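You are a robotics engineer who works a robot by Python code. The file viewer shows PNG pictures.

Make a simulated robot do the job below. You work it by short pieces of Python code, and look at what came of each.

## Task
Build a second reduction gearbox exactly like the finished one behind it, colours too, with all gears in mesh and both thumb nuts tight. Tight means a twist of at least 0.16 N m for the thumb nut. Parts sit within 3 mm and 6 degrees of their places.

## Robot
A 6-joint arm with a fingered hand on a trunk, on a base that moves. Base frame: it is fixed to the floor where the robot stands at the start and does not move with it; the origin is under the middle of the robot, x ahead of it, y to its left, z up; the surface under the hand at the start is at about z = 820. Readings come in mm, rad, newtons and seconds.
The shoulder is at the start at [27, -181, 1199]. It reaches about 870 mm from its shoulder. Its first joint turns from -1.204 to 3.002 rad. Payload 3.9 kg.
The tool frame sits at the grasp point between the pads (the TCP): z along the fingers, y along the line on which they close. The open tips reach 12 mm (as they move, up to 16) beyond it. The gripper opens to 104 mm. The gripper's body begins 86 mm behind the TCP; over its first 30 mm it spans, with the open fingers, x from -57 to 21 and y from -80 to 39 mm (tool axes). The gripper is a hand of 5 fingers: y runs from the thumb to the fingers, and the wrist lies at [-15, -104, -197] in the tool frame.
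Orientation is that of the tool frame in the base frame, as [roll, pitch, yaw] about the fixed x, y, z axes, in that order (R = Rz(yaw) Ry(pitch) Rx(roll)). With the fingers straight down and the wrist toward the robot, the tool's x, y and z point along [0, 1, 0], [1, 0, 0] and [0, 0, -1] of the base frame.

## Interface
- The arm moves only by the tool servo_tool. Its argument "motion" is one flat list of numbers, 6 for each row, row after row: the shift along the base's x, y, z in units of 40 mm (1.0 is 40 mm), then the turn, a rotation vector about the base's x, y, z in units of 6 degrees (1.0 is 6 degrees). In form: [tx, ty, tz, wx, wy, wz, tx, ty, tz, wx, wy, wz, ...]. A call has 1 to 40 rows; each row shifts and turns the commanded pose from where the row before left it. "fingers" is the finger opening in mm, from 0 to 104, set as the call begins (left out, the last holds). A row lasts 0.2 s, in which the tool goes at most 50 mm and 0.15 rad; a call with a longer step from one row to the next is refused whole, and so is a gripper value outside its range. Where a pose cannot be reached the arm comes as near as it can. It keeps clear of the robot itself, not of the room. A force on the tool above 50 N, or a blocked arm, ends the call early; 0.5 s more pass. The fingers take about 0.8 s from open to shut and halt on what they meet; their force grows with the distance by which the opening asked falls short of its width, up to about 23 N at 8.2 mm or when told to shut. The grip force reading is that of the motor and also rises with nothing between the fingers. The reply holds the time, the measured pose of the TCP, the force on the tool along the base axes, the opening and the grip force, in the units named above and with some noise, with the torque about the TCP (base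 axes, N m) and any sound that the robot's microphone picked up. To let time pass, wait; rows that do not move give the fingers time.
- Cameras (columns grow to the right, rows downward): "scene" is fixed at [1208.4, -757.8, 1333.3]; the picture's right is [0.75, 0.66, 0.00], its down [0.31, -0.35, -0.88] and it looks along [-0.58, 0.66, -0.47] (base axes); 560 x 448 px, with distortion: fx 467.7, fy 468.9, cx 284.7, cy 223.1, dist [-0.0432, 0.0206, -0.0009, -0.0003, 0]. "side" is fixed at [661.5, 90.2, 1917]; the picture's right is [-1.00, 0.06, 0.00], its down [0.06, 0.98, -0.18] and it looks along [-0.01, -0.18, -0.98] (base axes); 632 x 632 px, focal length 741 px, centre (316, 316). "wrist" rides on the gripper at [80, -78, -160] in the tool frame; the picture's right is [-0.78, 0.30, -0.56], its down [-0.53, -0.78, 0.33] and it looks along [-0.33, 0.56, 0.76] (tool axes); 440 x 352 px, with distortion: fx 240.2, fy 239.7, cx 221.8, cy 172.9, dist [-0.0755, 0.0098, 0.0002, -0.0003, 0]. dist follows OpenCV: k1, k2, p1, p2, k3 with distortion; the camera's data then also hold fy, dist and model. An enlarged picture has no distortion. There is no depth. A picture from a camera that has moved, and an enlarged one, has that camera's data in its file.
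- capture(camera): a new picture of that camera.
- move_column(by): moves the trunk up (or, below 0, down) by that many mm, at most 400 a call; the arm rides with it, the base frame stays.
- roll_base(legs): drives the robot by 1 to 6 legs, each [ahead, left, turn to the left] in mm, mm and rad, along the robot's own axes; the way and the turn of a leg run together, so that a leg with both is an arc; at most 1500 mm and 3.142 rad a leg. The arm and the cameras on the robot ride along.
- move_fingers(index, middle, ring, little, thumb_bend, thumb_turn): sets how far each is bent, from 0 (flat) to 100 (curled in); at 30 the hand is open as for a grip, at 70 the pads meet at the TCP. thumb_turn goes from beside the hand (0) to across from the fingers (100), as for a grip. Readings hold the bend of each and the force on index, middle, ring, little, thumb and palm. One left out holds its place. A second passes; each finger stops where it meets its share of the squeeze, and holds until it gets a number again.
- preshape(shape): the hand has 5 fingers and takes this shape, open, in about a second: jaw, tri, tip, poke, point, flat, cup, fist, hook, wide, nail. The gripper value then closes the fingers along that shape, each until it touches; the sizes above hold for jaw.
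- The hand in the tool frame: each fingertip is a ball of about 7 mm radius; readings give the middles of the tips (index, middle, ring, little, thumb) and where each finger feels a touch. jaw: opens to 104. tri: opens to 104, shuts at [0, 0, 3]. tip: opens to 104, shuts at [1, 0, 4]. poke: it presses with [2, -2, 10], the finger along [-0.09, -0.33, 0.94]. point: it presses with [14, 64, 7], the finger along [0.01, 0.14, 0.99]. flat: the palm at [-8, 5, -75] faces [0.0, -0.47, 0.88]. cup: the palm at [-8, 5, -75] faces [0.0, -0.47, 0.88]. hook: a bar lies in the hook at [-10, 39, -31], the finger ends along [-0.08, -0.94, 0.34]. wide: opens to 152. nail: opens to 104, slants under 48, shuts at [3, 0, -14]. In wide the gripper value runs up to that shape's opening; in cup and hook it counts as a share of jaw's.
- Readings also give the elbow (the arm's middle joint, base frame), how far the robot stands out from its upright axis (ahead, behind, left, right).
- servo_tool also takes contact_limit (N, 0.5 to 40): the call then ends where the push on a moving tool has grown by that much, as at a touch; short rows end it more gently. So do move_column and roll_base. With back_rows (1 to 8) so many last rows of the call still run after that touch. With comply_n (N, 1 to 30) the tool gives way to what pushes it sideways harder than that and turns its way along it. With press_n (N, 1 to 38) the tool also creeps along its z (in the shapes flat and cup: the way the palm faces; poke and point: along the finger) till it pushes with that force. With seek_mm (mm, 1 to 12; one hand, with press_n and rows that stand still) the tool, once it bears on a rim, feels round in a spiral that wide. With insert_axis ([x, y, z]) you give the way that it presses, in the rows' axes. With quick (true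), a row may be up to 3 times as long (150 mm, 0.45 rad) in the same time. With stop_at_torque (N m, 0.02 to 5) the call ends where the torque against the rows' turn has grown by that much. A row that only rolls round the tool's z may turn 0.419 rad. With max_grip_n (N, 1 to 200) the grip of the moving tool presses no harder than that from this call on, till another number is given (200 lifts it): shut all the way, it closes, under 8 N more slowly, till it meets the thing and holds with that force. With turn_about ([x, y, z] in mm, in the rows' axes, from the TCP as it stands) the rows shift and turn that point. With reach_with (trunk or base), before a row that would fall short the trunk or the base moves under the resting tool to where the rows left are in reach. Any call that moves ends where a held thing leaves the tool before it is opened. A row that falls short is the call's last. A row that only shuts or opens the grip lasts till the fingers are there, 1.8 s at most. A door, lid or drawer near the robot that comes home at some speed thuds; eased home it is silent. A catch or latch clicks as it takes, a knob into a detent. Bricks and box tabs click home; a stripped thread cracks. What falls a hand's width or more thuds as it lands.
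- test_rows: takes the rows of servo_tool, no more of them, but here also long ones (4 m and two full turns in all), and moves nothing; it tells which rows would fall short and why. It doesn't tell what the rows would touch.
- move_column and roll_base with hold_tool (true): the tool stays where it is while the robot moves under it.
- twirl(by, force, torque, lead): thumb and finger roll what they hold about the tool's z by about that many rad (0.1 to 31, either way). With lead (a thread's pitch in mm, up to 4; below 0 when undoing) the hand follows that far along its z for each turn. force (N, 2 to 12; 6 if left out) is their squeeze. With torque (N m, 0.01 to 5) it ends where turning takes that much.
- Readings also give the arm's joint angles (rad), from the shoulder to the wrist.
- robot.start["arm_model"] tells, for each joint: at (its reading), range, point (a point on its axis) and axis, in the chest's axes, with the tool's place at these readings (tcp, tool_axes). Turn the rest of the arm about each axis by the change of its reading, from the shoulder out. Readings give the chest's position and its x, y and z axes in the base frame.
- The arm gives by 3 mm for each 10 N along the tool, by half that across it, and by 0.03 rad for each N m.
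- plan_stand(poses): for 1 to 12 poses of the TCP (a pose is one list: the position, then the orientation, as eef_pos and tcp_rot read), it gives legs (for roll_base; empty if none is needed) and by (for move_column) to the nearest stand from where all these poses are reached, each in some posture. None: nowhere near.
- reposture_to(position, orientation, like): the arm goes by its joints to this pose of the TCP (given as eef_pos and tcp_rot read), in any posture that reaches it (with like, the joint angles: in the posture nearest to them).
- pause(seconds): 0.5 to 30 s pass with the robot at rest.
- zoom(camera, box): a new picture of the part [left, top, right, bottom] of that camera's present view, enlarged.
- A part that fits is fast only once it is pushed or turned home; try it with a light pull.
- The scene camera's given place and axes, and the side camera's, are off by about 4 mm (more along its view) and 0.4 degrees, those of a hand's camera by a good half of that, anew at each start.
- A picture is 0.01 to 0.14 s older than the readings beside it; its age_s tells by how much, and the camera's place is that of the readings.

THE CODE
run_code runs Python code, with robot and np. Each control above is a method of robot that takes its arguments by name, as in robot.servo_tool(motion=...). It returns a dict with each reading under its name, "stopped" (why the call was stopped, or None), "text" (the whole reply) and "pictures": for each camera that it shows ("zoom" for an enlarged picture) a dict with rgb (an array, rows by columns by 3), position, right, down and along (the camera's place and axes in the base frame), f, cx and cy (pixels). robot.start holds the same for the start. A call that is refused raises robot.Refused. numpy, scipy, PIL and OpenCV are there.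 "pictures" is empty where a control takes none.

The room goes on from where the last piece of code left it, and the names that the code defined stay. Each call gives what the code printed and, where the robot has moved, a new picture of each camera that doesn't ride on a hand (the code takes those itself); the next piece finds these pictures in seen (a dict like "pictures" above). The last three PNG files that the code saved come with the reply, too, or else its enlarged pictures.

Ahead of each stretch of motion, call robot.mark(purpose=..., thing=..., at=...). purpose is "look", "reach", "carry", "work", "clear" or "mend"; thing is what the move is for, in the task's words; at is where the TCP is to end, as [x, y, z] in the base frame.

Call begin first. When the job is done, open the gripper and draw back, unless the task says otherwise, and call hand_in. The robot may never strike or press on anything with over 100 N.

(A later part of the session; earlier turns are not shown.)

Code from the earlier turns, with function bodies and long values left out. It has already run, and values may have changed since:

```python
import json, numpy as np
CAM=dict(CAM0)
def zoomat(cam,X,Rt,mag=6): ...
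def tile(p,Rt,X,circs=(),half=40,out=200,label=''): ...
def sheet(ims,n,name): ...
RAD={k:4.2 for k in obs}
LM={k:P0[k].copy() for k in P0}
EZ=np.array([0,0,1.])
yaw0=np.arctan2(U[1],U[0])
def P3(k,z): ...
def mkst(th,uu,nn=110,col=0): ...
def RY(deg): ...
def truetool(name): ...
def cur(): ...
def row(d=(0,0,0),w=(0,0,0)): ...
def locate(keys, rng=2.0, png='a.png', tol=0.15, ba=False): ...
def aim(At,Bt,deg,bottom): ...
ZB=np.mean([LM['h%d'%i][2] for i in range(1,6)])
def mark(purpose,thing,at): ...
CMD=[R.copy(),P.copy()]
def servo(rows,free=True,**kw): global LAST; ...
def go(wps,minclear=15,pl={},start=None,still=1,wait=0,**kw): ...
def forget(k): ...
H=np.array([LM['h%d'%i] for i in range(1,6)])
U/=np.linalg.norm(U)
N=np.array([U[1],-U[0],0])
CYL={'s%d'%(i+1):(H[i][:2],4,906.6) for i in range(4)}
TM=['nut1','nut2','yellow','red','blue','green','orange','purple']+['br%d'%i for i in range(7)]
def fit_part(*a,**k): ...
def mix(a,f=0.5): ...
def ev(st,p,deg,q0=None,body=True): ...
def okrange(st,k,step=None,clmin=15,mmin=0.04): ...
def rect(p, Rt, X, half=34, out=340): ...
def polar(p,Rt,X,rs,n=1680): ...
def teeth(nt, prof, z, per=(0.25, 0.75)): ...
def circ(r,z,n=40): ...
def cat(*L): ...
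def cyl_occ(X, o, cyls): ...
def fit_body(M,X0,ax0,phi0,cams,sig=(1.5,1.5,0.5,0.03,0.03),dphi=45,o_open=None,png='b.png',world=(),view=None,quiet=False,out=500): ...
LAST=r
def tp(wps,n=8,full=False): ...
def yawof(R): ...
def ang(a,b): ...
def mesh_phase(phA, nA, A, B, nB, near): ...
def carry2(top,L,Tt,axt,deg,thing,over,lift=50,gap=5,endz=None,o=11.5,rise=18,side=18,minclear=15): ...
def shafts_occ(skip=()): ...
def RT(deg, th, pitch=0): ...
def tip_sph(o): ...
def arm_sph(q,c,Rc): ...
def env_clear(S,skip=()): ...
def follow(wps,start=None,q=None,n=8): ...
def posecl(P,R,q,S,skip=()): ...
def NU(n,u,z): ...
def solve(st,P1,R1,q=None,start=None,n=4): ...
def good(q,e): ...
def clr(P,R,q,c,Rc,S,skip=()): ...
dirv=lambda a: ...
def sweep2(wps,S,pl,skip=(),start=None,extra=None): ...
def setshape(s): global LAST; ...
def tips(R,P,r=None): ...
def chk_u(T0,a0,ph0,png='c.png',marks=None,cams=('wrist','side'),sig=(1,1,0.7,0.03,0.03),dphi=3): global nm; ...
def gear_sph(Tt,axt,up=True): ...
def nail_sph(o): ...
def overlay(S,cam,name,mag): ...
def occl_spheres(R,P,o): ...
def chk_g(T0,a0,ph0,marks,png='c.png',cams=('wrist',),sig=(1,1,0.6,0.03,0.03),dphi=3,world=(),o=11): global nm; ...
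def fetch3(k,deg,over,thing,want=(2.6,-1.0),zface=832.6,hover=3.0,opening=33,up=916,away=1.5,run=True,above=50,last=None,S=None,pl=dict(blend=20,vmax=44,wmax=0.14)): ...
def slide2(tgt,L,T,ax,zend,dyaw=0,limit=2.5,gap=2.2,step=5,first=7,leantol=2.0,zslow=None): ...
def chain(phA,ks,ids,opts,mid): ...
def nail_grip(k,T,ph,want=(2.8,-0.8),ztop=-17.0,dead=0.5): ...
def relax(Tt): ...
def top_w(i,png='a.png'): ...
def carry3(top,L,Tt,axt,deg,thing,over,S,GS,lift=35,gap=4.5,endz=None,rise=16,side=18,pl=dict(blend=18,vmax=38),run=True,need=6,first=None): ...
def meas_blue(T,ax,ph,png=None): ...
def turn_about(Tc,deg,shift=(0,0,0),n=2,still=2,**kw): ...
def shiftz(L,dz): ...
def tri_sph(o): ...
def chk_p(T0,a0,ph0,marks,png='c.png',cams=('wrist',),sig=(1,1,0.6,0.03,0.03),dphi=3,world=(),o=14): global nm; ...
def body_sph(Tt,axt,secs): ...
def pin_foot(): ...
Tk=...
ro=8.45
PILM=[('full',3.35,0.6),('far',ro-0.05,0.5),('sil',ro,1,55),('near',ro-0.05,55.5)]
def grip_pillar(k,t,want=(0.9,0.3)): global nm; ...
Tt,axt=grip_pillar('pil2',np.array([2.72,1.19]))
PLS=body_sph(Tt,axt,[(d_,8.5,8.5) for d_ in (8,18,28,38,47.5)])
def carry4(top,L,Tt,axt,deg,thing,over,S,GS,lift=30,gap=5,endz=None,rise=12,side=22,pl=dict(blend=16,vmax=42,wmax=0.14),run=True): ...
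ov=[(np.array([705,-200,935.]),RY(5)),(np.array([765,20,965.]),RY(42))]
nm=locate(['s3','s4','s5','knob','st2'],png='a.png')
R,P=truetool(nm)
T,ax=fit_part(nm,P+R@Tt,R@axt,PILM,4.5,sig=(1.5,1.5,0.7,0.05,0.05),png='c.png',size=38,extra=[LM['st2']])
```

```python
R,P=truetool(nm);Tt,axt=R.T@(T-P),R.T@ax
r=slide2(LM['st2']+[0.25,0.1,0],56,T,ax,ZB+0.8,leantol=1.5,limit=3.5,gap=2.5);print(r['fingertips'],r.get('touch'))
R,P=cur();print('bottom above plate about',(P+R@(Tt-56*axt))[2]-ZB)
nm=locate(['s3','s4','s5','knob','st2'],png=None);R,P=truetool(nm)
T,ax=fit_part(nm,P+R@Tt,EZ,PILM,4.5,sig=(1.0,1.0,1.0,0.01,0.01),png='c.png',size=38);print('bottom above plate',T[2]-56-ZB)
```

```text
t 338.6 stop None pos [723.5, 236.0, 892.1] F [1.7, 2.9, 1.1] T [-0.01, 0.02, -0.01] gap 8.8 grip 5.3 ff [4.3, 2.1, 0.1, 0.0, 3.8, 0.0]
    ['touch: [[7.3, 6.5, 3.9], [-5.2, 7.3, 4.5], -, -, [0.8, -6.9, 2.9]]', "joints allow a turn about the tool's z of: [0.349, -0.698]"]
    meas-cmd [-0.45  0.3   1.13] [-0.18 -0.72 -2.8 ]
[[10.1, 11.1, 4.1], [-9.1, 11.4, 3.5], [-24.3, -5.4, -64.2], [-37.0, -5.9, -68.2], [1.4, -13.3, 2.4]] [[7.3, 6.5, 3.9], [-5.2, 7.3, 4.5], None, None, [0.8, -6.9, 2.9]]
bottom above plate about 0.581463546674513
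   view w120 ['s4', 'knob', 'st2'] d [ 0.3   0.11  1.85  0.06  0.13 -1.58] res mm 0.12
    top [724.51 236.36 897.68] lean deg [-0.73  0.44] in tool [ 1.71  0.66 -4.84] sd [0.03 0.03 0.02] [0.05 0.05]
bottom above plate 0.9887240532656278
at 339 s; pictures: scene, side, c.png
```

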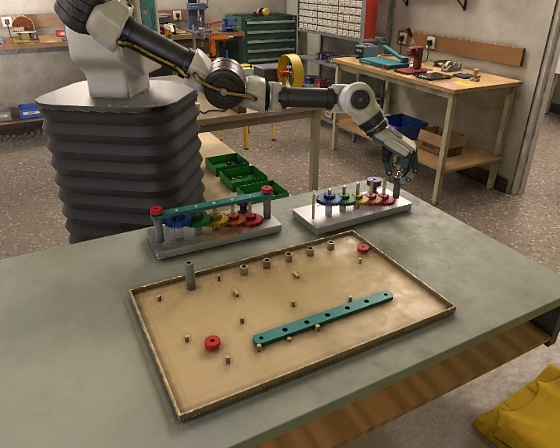

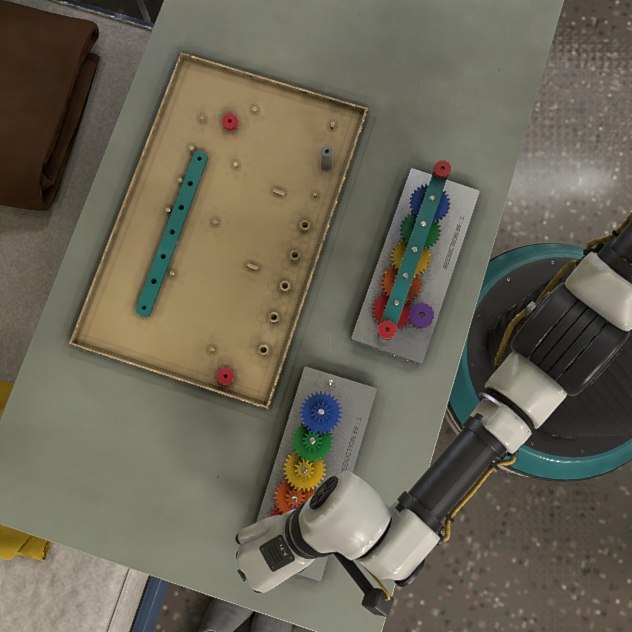

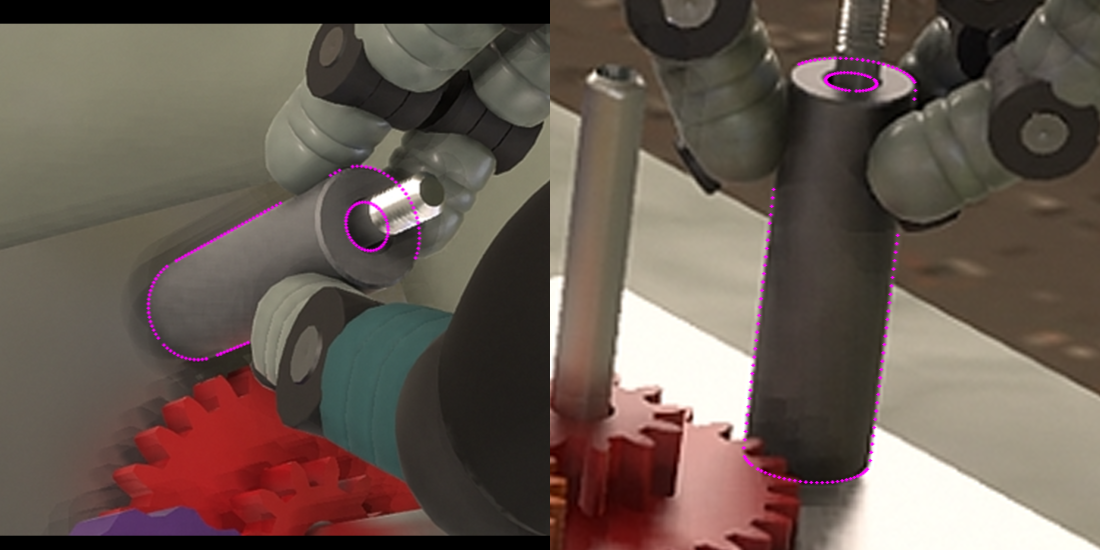

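```python
CYL['pl2']=(LM['st2'][:2],8.5,ZB+56)
R,P=CMD;Rg=RY(-27);G=P3('pil1',880.6-0.8)-Rg@[0.9,0.3,0]
wps=[(np.r_[P[:2],938],R),(np.array([760,30,945.]),RY(40)),(np.array([690,-220,930.]),RY(-5)),(G+[0,0,30]+3*N,Rg),(G,Rg)]
plp=dict(blend=15,vmax=44,wmax=0.14)
sweep2(wps,tri_sph(12.5),plp,skip=['pl2'])
mark('reach','pillar',G)
r=go(wps,pl=plp,wait=1,still=2,fingers=25,minclear=10);print(r['fingertips'])
nm=locate(TM,png=None);forget(0);R,P=truetool(nm)
T,ax=fit_part(nm,P3('pil1',880.5),EZ,PILM,12.5,sig=(1.2,1.2,0.3,0.01,0.01),png='c.png',cams=('wrist',),size=38);t=R.T@(T-P)
```

```text
20 hand (4.3, 'pil1', 4, 19) arm (45.2, 'model', 14, 12) qmin [-0.37 -0.26  0.62 -0.36 -1.7   0.2 ] qmax [ 0.93  0.99  2.06  0.26 -0.89  1.8 ] dq 0.3 every row is in reach
t 344.8 stop None pos [616.8, -337.2, 879.8] F [1.0, -0.5, 0.3] T [-0.02, 0.03, -0.03] gap 25.0 grip 0.1 ff [0.0, 0.0, 0.0, 0.0, 0.0, 0.0]
    ['mean force: [0.05, 0.17, -0.07]', "joints allow a turn about the tool's z of: [0.524, -0.175]"]
    meas-cmd [-1.62 -0.6   0.42] [ 0.37 -2.47  6.56]
   rows 23 margin 0.14 clear 45 off [-1.62 -0.6   0.42] [ 0.37 -2.47  6.56]
[[9.1, 20.1, 4.0], [-10.3, 19.7, 4.5], [-25.4, -6.5, -54.7], [-36.8, -7.9, -61.1], [-0.3, -21.6, 2.9]]
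   view w121 ['nut1', 'br0', 'br1', 'br2'] d [ 1.17  0.35  0.83 -0.69  1.06  0.83] res mm 0.07
    top [ 619.37 -335.86  880.51] lean deg [-0.02 -0.13] in tool [3.8  1.01 0.11] sd [0.02 0.16 0.22] [0.09 0.05]
at 345 s; pictures: scene, side, c.png
```

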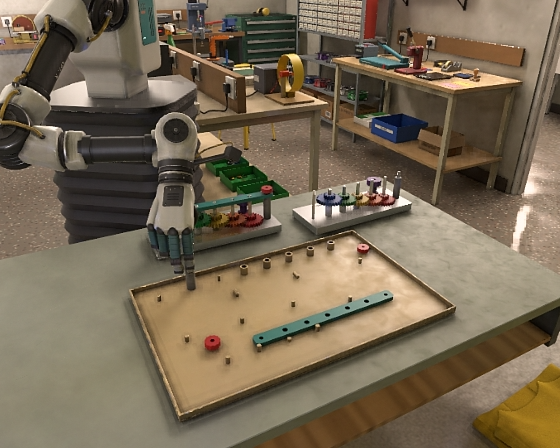

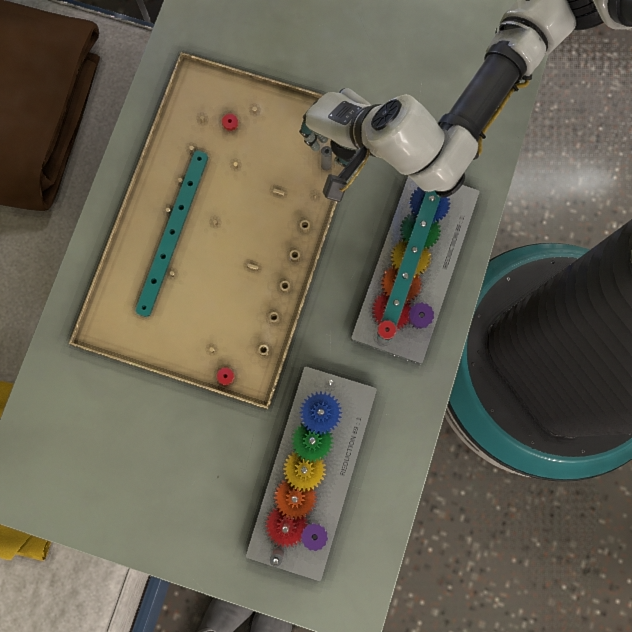

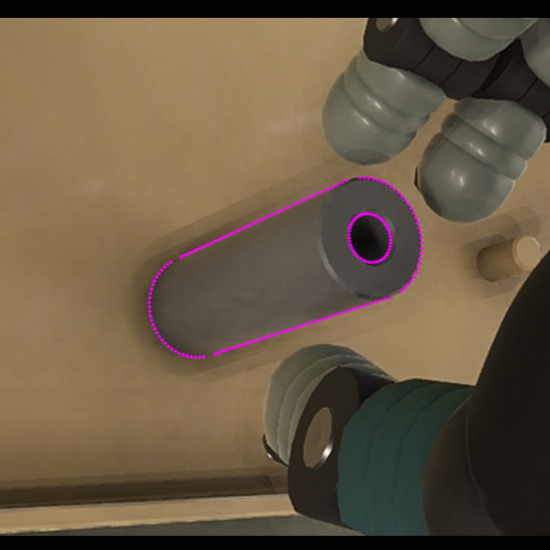

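```python
d=R@np.array([2.0,0.4,2.4])
r=servo(row(d)+row()*4,fingers=0,max_grip_n=5);print(r['fingertips'],r.get('touch'))
CYL.pop('pil1',None)
nm=locate(TM,png=None);forget(0);R,P=truetool(nm)
T,ax=fit_part(nm,P3('pil1',880.5),EZ,PILM,4.5,sig=(1.5,1.5,0.3,0.04,0.04),png='c.png',cams=('wrist','scene'),size=38)
Tt,axt=R.T@(T-P),R.T@ax;print(axt)
for dg in (20,30,40,50,60,70):
    Ph,Rh=aim(Tt-56*axt,Tt,dg,P3('st1',ZB));S=tri_sph(9)
    print(dg,[(h,env_clear(np.c_[Ph+[0,0,h]+S[:,:3]@Rh.T,S[:,3]],skip=['st1'])) for h in (2,4,6)],tp([(np.array([690,-220,940.]),RY(-5)),(Ph+[0,0,80],Rh),(Ph,Rh)])[:20])
```

```text
t 346.2 stop None pos [618.8, -335.2, 876.7] F [0.0, 0.7, -0.3] T [-0.01, -0.01, -0.02] gap 8.0 grip 4.9 ff [3.8, 2.5, 0.1, 0.1, 5.0, 0.1]
    ['mean force: [-0.01, -0.14, 0.39]', 'touch: [[5.5, 7.9, 4.9], [-4.7, 8.1, 4.0], -, -, [0.3, -6.1, 2.8]]', "joints allow a turn about the tool's z of: [0.524, -0.175]"]
    meas-cmd [-0.52 -0.07 -1.03] [ 1.08 -2.14  4.01]
[[8.8, 9.6, 4.6], [-8.4, 12.7, 3.8], [-25.2, -7.1, -60.3], [-35.9, -7.7, -66.8], [-1.3, -13.3, 3.0]] [[5.5, 7.9, 4.9], [-4.7, 8.1, 4.0], None, None, [0.3, -6.1, 2.8]]
   view w122 ['nut1', 'br0', 'br1', 'br2'] d [ 0.93  0.69 -0.66  0.24  1.48 -0.93] res mm 0.06
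    top [ 618.09 -336.42  880.63] lean deg [-0.55 -0.91] in tool [-0.69  0.21 -3.41] sd [0.04 0.04 0.04] [0.06 0.06]
[-0.01  0.01 -1.  ]
20 [(2, (-2.5, 'gblue', 5)), (4, (-0.8, 'gblue', 5)), (6, (1.2, 'gblue', 5))] row 16: the arm woul
30 [(2, (-2.9, 'gblue', 5)), (4, (-0.9, 'gblue', 5)), (6, (1.1, 'gblue', 5))] row 20: the arm woul
40 [(2, (-2.9, 'gblue', 5)), (4, (-0.9, 'gblue', 5)), (6, (1.1, 'gblue', 5))] ok
50 [(2, (-2.9, 'gblue', 5)), (4, (-0.9, 'gblue', 5)), (6, (1.1, 'gblue', 5))] ok
60 [(2, (-2.9, 'gblue', 5)), (4, (-0.9, 'gblue', 5)), (6, (0.9, 's1', 6))] ok
70 [(2, (-2.9, 'gblue', 5)), (4, (-0.9, 'gblue', 5)), (6, (-0.8, 's1', 6))] ok
at 346 s; pictures: scene, side, c.png
```

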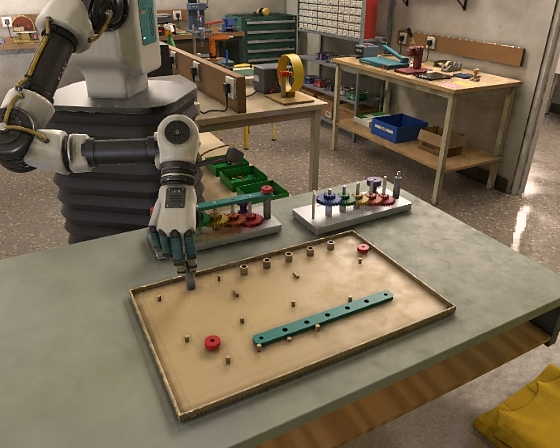

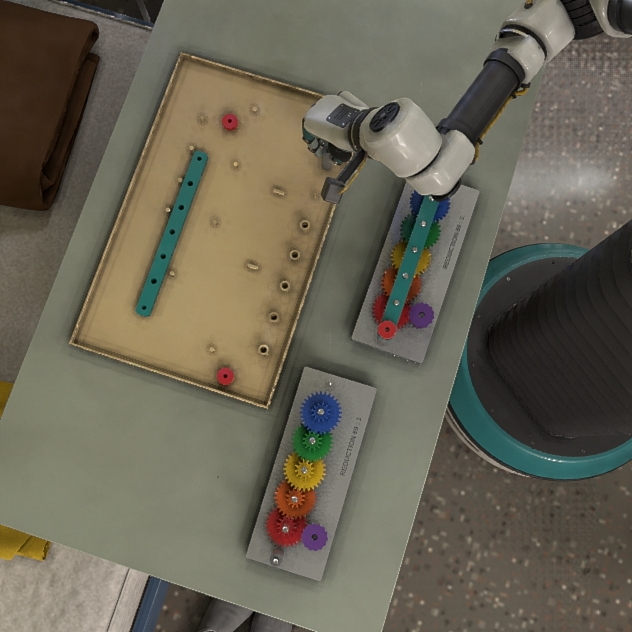

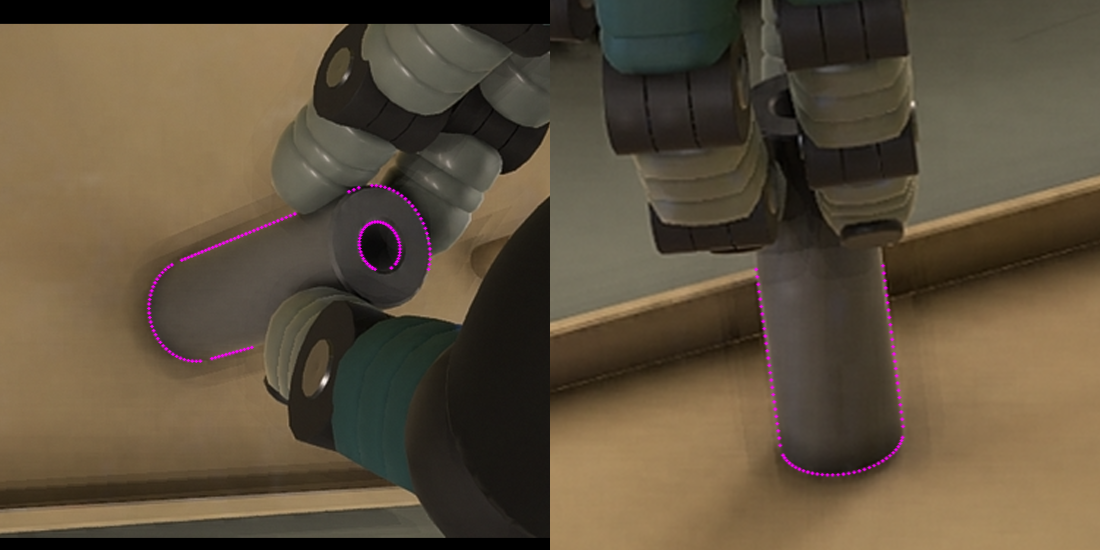

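```python
PLS=body_sph(Tt,axt,[(d_,8.5,8.5) for d_ in (8,18,28,38,47.5)])
ov=[(np.array([690,-250,930.]),RY(-8)),(np.array([705,-90,970.]),RY(32))]
r=carry4(LM['st1'],56,Tt,mix(axt),42,'pillar',ov,tri_sph(5),PLS,endz=ZB+60,lift=28,side=16)
nm=locate(['s1','s2','s3','s4','s5','knob'],png='a.png');R,P=truetool(nm)
T,ax=fit_part(nm,P+R@Tt,R@axt,PILM,4.5,sig=(1.5,1.5,0.7,0.05,0.05),png='c.png',size=38,extra=[LM['st1']])
print('off',LM['st1']-(T-56*ax),np.degrees(ax[:2]))
```

```text
15 hand (38.5, 'rim', 1, 0) arm (49.9, 'model', 14, 5) qmin [-0.32 -0.11  1.84 -0.22 -1.69  0.1 ] qmax [ 0.42  0.92  2.05  0.22 -1.6   1.74] dq 0.25 every row is in reach
15 hand (4.9, 'st1', 4, 14) arm (49.9, 'model', 14, 5) qmin [-0.32 -0.11  1.84 -0.22 -1.69  0.1 ] qmax [ 0.42  0.92  2.05  0.22 -1.6   1.74] dq 0.25 every row is in reach
t 350.6 stop None pos [639.8, 8.4, 970.1] F [-0.6, 0.7, -1.1] T [0.02, 0.02, 0.0] gap 8.6 grip 5.4 ff [3.4, 2.0, 0.1, 0.1, 4.9, 0.0]
    ['mean force: [0.1, -0.08, -0.23]', 'touch: [[4.9, 5.9, 3.9], [-5.5, 8.4, 3.0], -, -, [-1.7, -6.6, 3.2]]', "joints allow a turn about the tool's z of: [0.175, -1.571]"]
    meas-cmd [2.28 0.08 0.61] [ 3.3   4.13 -4.44]
   rows 18 margin 0.29 clear 49 off [2.28 0.08 0.61] [ 3.3   4.13 -4.44]
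[[8.7, 10.4, 3.5], [-9.2, 11.5, 2.9], [-24.7, -4.8, -64.1], [-36.7, -5.3, -70.0], [-1.3, -13.3, 3.0]] [[4.9, 5.9, 3.9], [-5.5, 8.4, 3.0], None, None, [-1.7, -6.6, 3.2]]
   view w123 ['s4', 's5', 'knob'] d [-0.15 -1.15  0.14  0.93 -0.07  0.98] res mm 0.07
    top [641.25   7.2  974.4 ] lean deg [-0.44  0.49] in tool [-0.83  0.51 -3.45] sd [0.03 0.03 0.02] [0.05 0.05]
off [-3.74  0.17 -6.17] [-0.44  0.49]
at 351 s; pictures: scene, side, a.png, c.png
```

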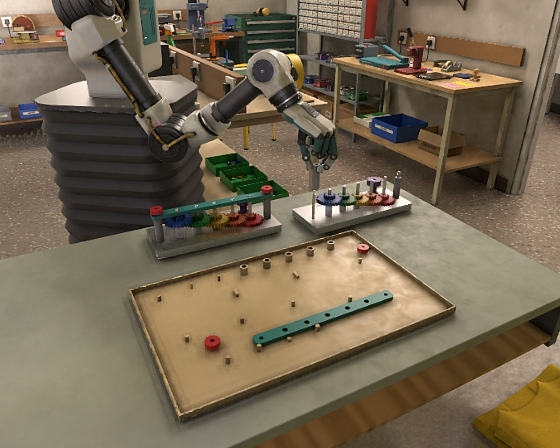

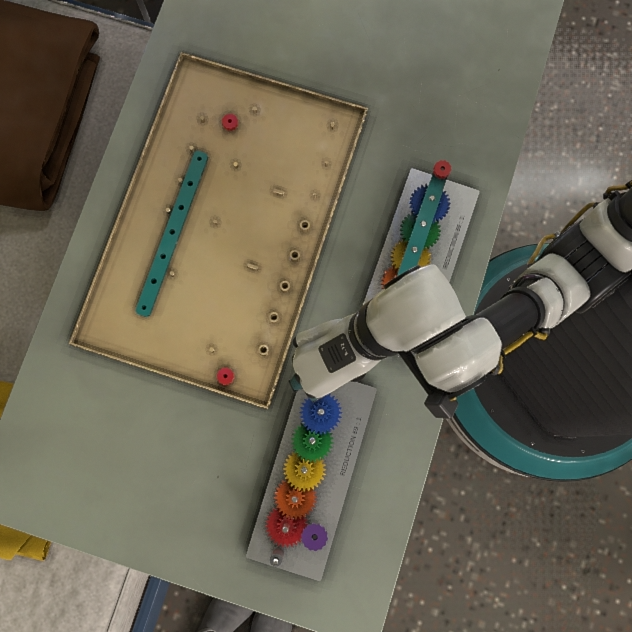

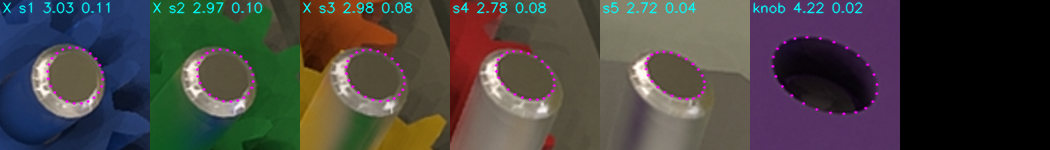

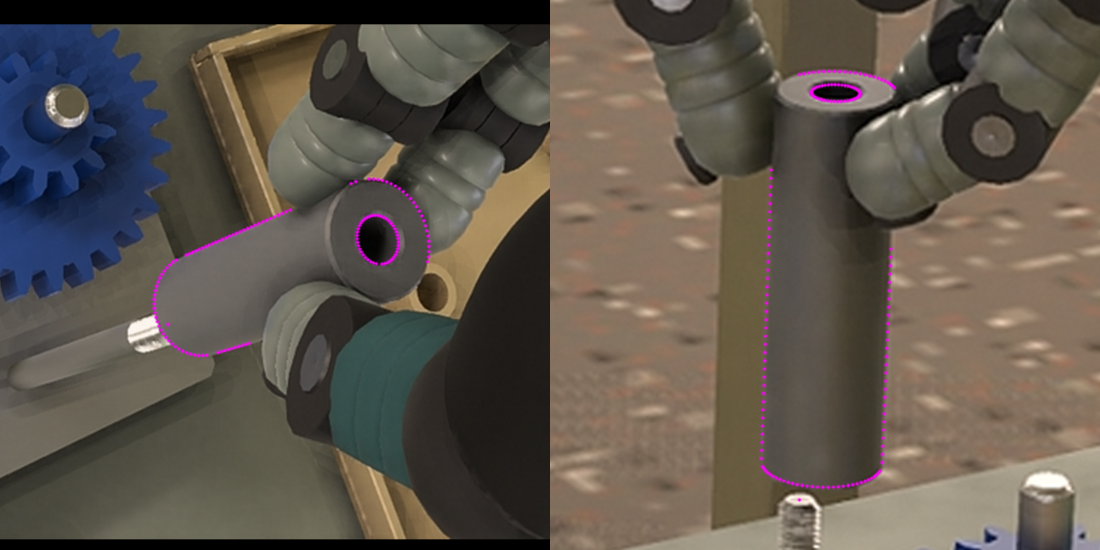

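```python
Tt,axt=R.T@(T-P),R.T@ax
r=servo(row([-1.1,0.1,-1.5])*2+row()*2)
nm=locate(['s1','s2','s3','s4','s5','knob'],png=None);R,P=truetool(nm)
T,ax=fit_part(nm,P+R@Tt,R@axt,PILM,4.5,sig=(1.0,1.0,0.7,0.02,0.02),png='c.png',size=38,extra=[LM['st1']])
print('off',LM['st1']-(T-56*ax),np.degrees(ax[:2]))
```

```text
t 351.5 stop None pos [636.6, 8.3, 966.0] F [-0.2, -0.5, -0.3] T [-0.01, -0.02, 0.01] gap 8.6 grip 4.2 ff [3.5, 2.1, 0.1, 0.0, 4.9, 0.0]
    ['mean force: [0.3, 0.36, 0.16]', 'touch: [[4.6, 5.5, 3.6], [-4.6, 8.6, 2.7], -, -, [-0.8, -7.1, 3.4]]', "joints allow a turn about the tool's z of: [0.175, -1.571]"]
    meas-cmd [ 0.76  0.47 -0.52] [ 2.77  2.2  -3.19]
   view w124 ['s4', 's5', 'knob'] d [ 0.75  0.18  0.27 -0.36  0.45  0.15] res mm 0.05
    top [638.     6.66 970.49] lean deg [-0.54  0.6 ] in tool [-0.85  0.56 -3.4 ] sd [0.03 0.03 0.02] [0.05 0.05]
off [-0.58  0.82 -2.26] [-0.54  0.6 ]
at 352 s; pictures: scene, side, c.png
```

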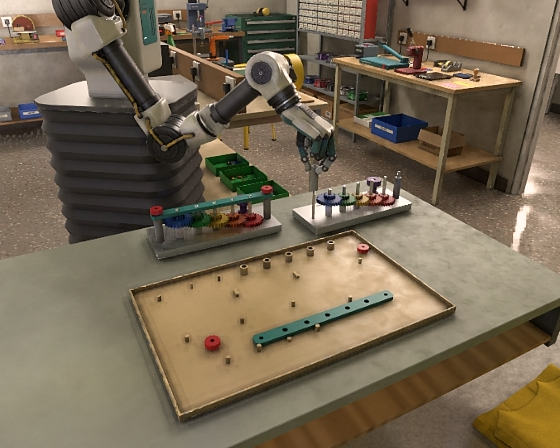

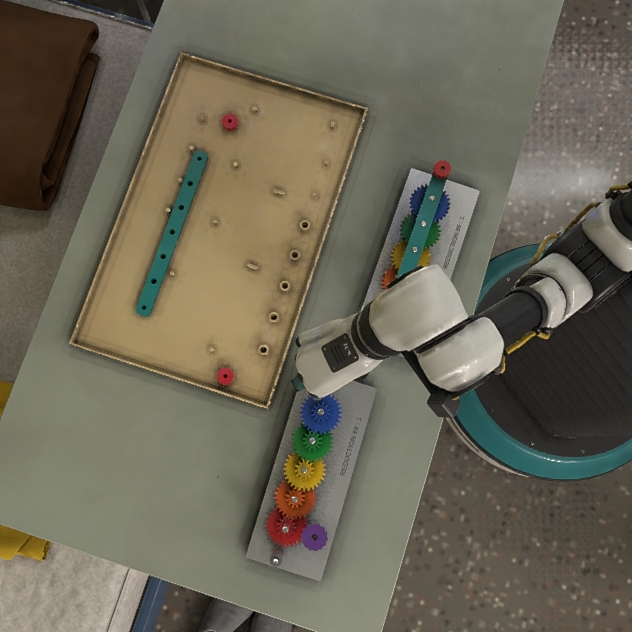

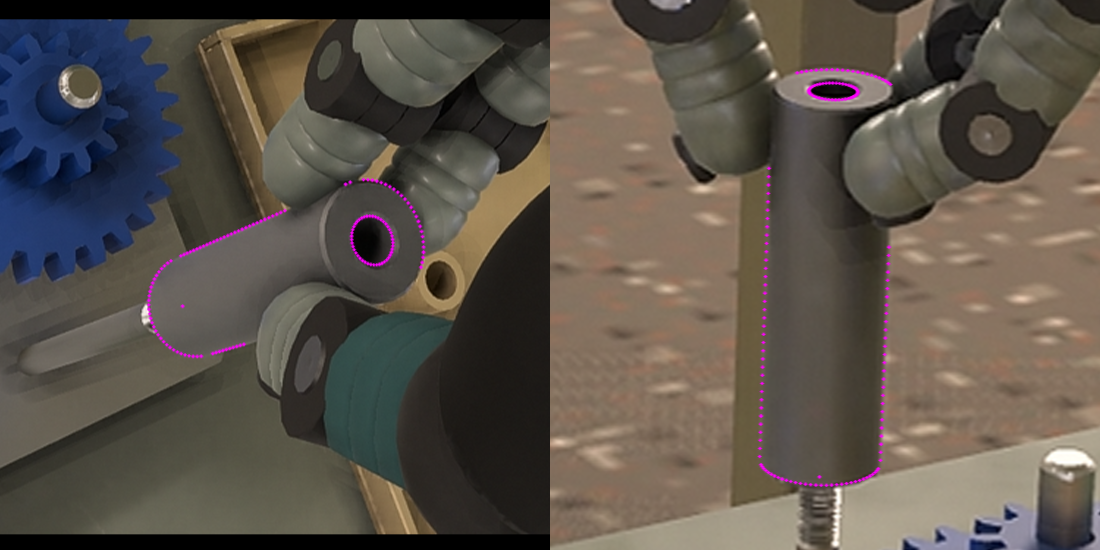

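```python
import inspect
print(cur(), CMD)
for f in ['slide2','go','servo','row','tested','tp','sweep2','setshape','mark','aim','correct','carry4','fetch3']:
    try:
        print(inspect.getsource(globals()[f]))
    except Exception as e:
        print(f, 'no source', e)
print(LM)
print(CYL)
```

```text
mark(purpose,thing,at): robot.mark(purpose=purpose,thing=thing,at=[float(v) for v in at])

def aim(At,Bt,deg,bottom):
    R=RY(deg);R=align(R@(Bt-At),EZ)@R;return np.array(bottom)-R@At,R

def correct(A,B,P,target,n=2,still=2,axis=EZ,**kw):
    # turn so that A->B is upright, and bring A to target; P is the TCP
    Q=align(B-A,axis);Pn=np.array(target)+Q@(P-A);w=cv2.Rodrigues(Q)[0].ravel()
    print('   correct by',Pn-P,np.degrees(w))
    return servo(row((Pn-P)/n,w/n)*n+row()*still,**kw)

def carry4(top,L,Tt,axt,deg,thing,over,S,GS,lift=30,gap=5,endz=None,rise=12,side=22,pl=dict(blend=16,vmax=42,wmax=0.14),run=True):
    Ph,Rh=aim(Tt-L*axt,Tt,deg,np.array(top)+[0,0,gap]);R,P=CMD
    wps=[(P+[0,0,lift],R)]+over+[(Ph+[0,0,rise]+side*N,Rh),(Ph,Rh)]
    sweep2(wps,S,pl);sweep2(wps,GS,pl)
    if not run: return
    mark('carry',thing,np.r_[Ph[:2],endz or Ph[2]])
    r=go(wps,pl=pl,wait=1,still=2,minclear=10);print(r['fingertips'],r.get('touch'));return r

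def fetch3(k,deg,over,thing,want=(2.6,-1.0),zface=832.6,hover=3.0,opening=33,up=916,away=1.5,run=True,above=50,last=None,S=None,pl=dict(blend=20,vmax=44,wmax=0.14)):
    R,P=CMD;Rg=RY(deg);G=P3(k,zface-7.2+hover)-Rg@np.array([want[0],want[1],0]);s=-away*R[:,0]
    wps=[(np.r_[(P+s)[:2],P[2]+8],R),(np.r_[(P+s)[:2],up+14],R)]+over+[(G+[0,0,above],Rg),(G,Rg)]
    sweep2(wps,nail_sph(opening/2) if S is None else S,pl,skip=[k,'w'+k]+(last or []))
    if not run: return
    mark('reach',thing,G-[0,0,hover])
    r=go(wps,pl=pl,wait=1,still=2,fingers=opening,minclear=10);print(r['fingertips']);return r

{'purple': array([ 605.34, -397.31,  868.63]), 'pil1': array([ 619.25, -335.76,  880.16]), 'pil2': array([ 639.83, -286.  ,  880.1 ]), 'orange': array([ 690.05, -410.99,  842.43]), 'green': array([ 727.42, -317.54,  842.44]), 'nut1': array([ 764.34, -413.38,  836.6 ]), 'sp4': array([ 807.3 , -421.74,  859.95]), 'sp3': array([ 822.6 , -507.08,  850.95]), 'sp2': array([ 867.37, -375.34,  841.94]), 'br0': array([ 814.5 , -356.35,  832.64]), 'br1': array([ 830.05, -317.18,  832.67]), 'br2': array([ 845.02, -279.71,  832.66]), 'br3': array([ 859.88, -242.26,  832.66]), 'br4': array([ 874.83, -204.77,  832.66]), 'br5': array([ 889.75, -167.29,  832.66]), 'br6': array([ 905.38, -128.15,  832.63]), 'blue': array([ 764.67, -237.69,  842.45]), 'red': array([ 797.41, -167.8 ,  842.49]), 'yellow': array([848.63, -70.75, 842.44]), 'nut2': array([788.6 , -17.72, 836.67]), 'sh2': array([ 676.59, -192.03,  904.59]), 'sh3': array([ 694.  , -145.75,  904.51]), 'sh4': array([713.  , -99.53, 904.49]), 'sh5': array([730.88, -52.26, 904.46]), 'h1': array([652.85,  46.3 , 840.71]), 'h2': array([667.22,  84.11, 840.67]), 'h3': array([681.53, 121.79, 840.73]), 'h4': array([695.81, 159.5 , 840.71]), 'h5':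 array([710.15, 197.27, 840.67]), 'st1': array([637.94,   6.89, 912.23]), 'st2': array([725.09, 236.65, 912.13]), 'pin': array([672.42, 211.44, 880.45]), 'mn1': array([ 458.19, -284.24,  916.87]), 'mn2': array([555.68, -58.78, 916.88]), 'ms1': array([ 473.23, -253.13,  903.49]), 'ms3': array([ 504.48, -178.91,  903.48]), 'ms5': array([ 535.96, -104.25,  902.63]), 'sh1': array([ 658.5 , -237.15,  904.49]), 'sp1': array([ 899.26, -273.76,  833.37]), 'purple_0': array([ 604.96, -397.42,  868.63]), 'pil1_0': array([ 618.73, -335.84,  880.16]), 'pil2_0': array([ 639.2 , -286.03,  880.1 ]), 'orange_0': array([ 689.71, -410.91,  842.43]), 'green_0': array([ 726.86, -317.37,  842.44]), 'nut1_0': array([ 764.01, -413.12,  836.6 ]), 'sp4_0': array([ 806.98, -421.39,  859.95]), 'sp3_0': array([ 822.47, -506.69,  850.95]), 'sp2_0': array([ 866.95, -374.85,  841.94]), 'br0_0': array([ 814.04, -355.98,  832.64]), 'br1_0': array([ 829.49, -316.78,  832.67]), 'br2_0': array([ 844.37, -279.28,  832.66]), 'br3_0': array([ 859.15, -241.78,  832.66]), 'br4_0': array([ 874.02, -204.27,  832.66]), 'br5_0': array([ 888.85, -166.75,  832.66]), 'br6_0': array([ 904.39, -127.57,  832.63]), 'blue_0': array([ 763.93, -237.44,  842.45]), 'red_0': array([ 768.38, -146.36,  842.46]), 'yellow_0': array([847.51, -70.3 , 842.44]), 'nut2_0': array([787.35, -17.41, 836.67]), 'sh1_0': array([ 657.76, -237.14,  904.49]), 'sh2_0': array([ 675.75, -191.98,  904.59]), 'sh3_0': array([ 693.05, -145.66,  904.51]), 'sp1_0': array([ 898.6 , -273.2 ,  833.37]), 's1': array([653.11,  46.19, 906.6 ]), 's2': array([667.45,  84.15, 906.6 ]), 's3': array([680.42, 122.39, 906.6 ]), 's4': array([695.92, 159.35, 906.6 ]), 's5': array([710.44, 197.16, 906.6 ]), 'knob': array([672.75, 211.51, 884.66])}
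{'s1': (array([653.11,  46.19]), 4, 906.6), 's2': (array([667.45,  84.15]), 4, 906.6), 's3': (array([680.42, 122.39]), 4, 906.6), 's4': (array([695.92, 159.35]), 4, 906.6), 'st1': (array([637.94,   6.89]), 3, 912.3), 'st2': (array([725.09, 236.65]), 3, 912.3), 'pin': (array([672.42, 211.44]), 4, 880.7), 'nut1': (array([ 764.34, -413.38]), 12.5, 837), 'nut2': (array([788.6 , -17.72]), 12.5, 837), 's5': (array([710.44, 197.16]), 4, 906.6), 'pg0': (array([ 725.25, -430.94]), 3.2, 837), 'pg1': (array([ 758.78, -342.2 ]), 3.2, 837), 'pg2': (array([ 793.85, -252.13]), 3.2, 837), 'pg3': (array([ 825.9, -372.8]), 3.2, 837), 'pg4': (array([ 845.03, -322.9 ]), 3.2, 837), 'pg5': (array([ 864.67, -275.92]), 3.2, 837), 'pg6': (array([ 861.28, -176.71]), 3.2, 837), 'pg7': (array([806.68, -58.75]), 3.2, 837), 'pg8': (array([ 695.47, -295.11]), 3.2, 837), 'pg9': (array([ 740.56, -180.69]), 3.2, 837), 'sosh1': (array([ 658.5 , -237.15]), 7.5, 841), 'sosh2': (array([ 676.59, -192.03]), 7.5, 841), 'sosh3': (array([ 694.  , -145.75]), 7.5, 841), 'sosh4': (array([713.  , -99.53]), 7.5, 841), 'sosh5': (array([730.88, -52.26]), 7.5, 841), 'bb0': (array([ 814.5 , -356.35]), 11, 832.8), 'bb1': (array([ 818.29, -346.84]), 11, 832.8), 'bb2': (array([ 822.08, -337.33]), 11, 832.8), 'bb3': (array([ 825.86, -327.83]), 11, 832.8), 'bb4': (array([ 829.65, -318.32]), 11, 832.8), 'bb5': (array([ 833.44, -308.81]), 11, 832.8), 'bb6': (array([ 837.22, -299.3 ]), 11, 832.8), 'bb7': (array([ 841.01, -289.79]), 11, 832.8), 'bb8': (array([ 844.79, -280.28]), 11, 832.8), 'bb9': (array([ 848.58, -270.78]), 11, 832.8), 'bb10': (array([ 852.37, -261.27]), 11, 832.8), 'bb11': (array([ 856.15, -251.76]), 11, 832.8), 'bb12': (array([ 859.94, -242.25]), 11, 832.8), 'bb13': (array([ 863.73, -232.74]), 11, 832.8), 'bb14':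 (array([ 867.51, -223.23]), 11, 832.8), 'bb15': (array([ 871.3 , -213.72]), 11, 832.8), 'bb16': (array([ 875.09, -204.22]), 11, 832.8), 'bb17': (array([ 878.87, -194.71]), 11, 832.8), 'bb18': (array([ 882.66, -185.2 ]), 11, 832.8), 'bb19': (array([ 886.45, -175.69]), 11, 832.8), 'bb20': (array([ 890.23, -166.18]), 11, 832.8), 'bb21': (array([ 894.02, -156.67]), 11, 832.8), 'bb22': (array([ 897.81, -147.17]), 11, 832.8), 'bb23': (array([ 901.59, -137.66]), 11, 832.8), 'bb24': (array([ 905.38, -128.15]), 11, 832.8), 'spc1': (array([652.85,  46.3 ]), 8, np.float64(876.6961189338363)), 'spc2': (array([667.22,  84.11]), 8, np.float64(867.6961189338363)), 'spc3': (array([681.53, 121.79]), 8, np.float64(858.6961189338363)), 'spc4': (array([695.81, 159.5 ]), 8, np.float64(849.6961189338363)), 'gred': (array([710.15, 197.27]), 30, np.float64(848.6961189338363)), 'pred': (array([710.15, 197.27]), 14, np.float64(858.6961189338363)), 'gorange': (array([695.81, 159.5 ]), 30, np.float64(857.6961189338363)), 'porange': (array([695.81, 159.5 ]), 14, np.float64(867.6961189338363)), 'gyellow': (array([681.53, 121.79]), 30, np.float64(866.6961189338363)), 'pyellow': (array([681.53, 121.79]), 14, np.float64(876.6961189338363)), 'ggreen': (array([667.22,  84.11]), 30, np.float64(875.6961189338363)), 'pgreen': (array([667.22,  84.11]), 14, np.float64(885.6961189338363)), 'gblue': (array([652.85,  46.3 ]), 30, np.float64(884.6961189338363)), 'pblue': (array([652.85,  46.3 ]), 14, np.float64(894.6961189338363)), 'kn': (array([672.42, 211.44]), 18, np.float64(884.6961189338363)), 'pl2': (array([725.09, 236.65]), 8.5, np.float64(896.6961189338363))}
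at 352 s; pictures: none, as the robot has not moved
```

```python
print(cur(), CMD)
print(T,ax,nm)
```

```text
(array([[-0.36,  0.93,  0.  ],
       [ 0.93,  0.36, -0.  ],
       [-0.  ,  0.  , -1.  ]]), array([636.64,   8.13, 966.45])) [array([[-0.36,  0.93,  0.  ],
       [ 0.93,  0.36, -0.  ],
       [-0.01,  0.  , -1.  ]]), array([636.07,   7.78, 966.83])]
[638.     6.66 970.49] [-0.01  0.01  1.  ] w124
at 352 s; pictures: none, as the robot has not moved
```

```python
r=slide2(LM['st1'],56,T,ax,ZB+8,limit=3.5)
print(r['text'])
```

```text
t 355.5 stop None pos [635.9, 8.8, 900.5] F [2.1, -1.3, 1.1] T [-0.01, 0.01, 0.01] gap 9.2 grip 5.1 ff [2.7, 3.8, 0.1, 0.0, 3.9, 0.1]
    ['touch: [[5.3, 6.3, 3.7], [-5.9, 9.8, 4.2], -, -, [-1.9, -7.4, 3.0]]', "joints allow a turn about the tool's z of: [0.175, -1.92]"]
    meas-cmd [-0.04  0.23 -0.48] [ 1.54  1.76 -2.84]
clock: 355.5
eef_pos: [635.9, 8.8, 900.5]
tcp_rot: [3.14, 0.003, 1.94]
ft_force: [2.1, -1.3, 1.1]
ft_torque: [-0.01, 0.01, 0.01]
finger_gap: 9.2
grasp_force: 5.1
shape: tri
bend: [67.0, 66.0, 100.0, 100.0, 66.0, 100.0]
finger forces: [2.7, 3.8, 0.1, 0.0, 3.9, 0.1]
fingertips: [[8.7, 10.4, 3.5], [-8.6, 13.0, 4.3], [-24.7, -4.8, -64.1], [-36.7, -5.3, -70.0], [-1.0, -11.9, 2.9]]
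touch: [[5.3, 6.3, 3.7], [-5.9, 9.8, 4.2], -, -, [-1.9, -7.4, 3.0]]
joint angles: [0.281, -0.106, 0.0, 1.796, -0.22, -1.422, 0.141]
elbow: [273.4, -131.2, 976.5]
joints allow a turn about the tool's z of: [0.175, -1.92]
trunk travel left (down, up): [-389.0, 68.0]
robot x, y, heading: [85.8, -76.2, 0.558]
stands out: [564.0, 319.0, 293.0, 288.0]
chest position: [64.5, -92.3, 1285.3]
chest axes: [[0.8474, 0.5307, -0.0145], [-0.5307, 0.8476, 0.0022], [0.0135, 0.0058, 0.9999]]
at 356 s; pictures: scene, side
```

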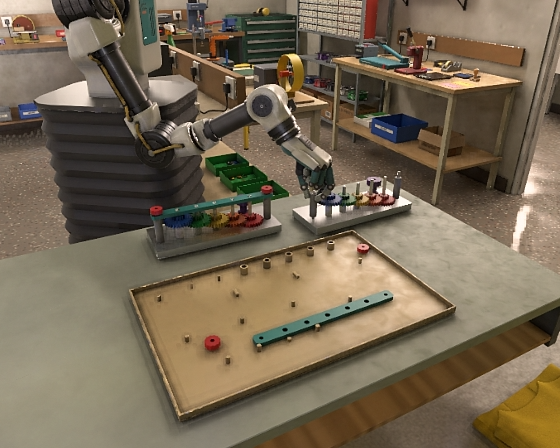

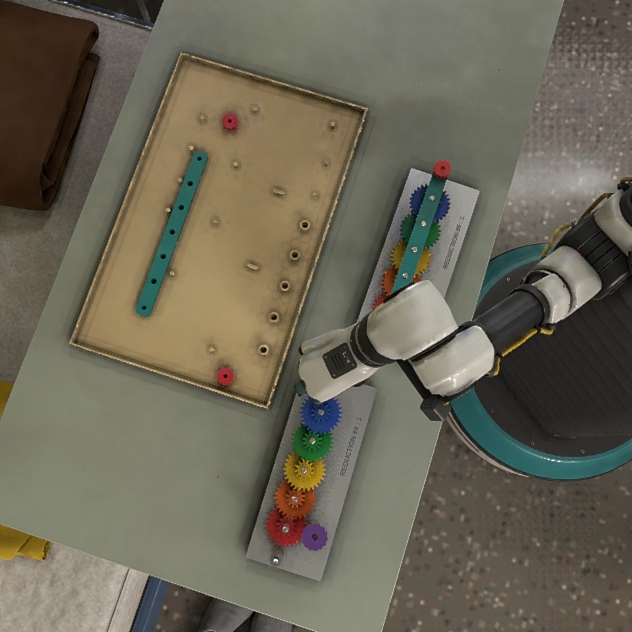

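```python
mark('clear','pillar',[636,8.5,950])
r=servo(row()*3,fingers=22);print(r['fingertips'],r.get('sound'))
```

```text
t 357.1 stop None pos [635.2, 9.8, 901.1] F [0.1, -0.2, 0.1] T [0.0, -0.02, -0.03] gap 22.1 grip 0.1 ff [0.1, 0.0, 0.0, 0.0, 0.0, 0.0]
    ['mean force: [0.57, -0.39, 0.06]', "joints allow a turn about the tool's z of: [0.175, -1.92]"]
    meas-cmd [-0.76  1.17 -0.13] [ 1.68  1.84 -2.05]
[[8.3, 18.2, 4.9], [-9.4, 18.1, 4.3], [-24.7, -6.8, -56.3], [-36.0, -8.0, -62.5], [0.0, -18.6, 3.3]] None
at 357 s; pictures: scene, side
```

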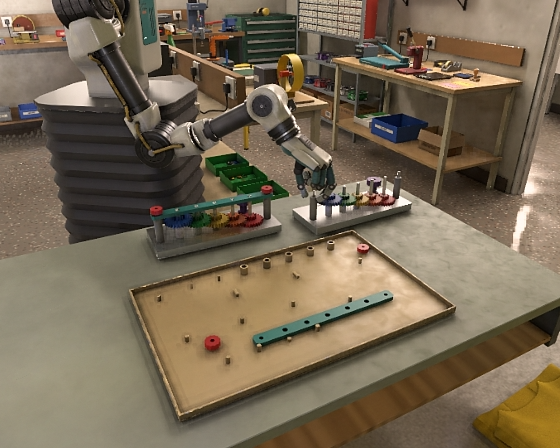

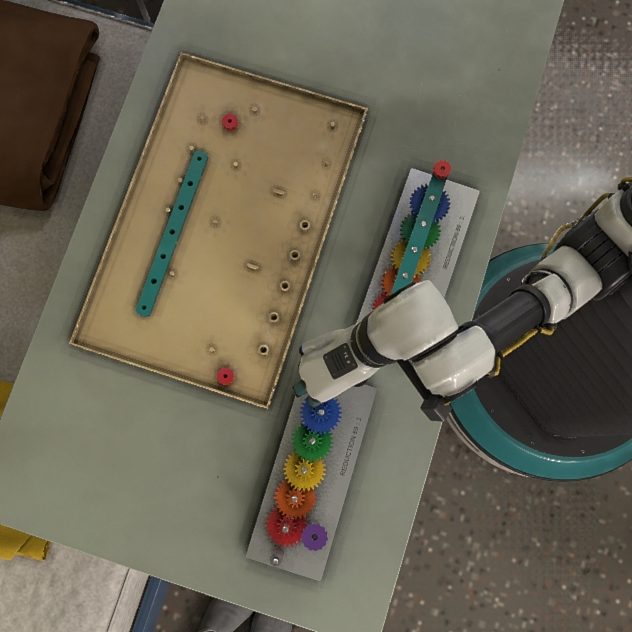

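```python
ims=[]
for k in ['st1','st2']:
    X=np.r_[LM[k][:2],870];p=zoomat('scene',X,CAM['scene'])
    ims.append(tile(p,CAM['scene'],X,[(np.r_[X[:2],ZB],8.45),(np.r_[X[:2],ZB+56],8.45)],half=130,out=400,label=k))
sheet(ims,2,'a.png')
print(LAST['robot x, y, heading'],mkst(60,-42,107,85),mkst(52.5,-42,107,85))
xy=np.array(LAST['robot x, y, heading'][:2]);print(xy@N[:2],xy@U[:2],np.degrees(LAST['robot x, y, heading'][2]-yaw0+np.pi/2))
def tst(st,p,deg):
    e,m,cl,q,pp,RR_=ev(st,p,deg)
    R,P=CMD
    t=tp([(P+[0,0,60],R),(pp+[0,0,40],RR_),(pp,RR_)],n=6)
    return '%d: e%.1f m%.2f(%d) cl%d q1=%.2f %s'%(deg,e,m.min(),m.argmin(),cl,q[0],t)
for th in (56,58,60,62,64):
    st=mkst(th,-42,107,85);print(th,st)
    print('  bridge place',tst(st,np.r_[H[2][:2],889.5],-0.2))
    print('  bridge hover',tst(st,np.r_[H[2][:2],935],-0.2))
    print('  bridge pick',tst(st,P3('br3',817.4),-1.2))
```

```text
[85.8, -76.2, 0.558] (np.float64(85.13224231876201), np.float64(-77.23665786256929), np.float64(0.688290620445124), 85) (np.float64(85.13224231876201), np.float64(-77.23665786256929), np.float64(0.5573909265455494), 85)
107.25643093959643 -40.79384784620813 52.53489733835347
56 (np.float64(85.13224231876201), np.float64(-77.23665786256929), np.float64(0.6184774503653512), 85)
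  bridge place 0: e0.2 m0.15(1) cl150 q1=0.65 row 8: the arm would meet the robot's body; short by 4.0 mm and 0.035 rad; another posture of t
  bridge hover 0: e0.1 m0.14(1) cl164 q1=0.68 row 9: the arm would meet the robot's body; short by 16.0 mm and 0.14 rad; another posture of t
  bridge pick -1: e0.0 m0.59(2) cl59 q1=0.67 ok
58 (np.float64(85.13224231876201), np.float64(-77.23665786256929), np.float64(0.6533840354052378), 85)
  bridge place 0: e0.1 m0.18(1) cl146 q1=0.63 row 9: the arm would meet the robot's body; short by 4.0 mm and 0.035 rad; another posture of t
  bridge hover 0: e0.1 m0.17(1) cl159 q1=0.66 ok
  bridge pick -1: e0.2 m0.66(2) cl55 q1=0.61 ok
60 (np.float64(85.13224231876201), np.float64(-77.23665786256929), np.float64(0.688290620445124), 85)
  bridge place 0: e0.1 m0.22(1) cl141 q1=0.61 ok
  bridge hover 0: e0.1 m0.21(1) cl155 q1=0.65 ok
  bridge pick -1: e0.1 m0.72(2) cl53 q1=0.55 ok
62 (np.float64(85.13224231876201), np.float64(-77.23665786256929), np.float64(0.7231972054850111), 85)
  bridge place 0: e0.1 m0.25(1) cl137 q1=0.59 ok
  bridge hover 0: e0.1 m0.24(1) cl150 q1=0.63 ok
  bridge pick -1: e0.1 m0.78(2) cl53 q1=0.49 ok
64 (np.float64(85.13224231876201), np.float64(-77.23665786256929), np.float64(0.7581037905248973), 85)
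  bridge place 0: e0.1 m0.29(1) cl131 q1=0.57 ok
  bridge hover 0: e0.1 m0.28(1) cl145 q1=0.61 ok
  bridge pick -1: e0.1 m0.83(2) cl54 q1=0.42 ok
at 357 s; pictures: scene, side, a.png
```

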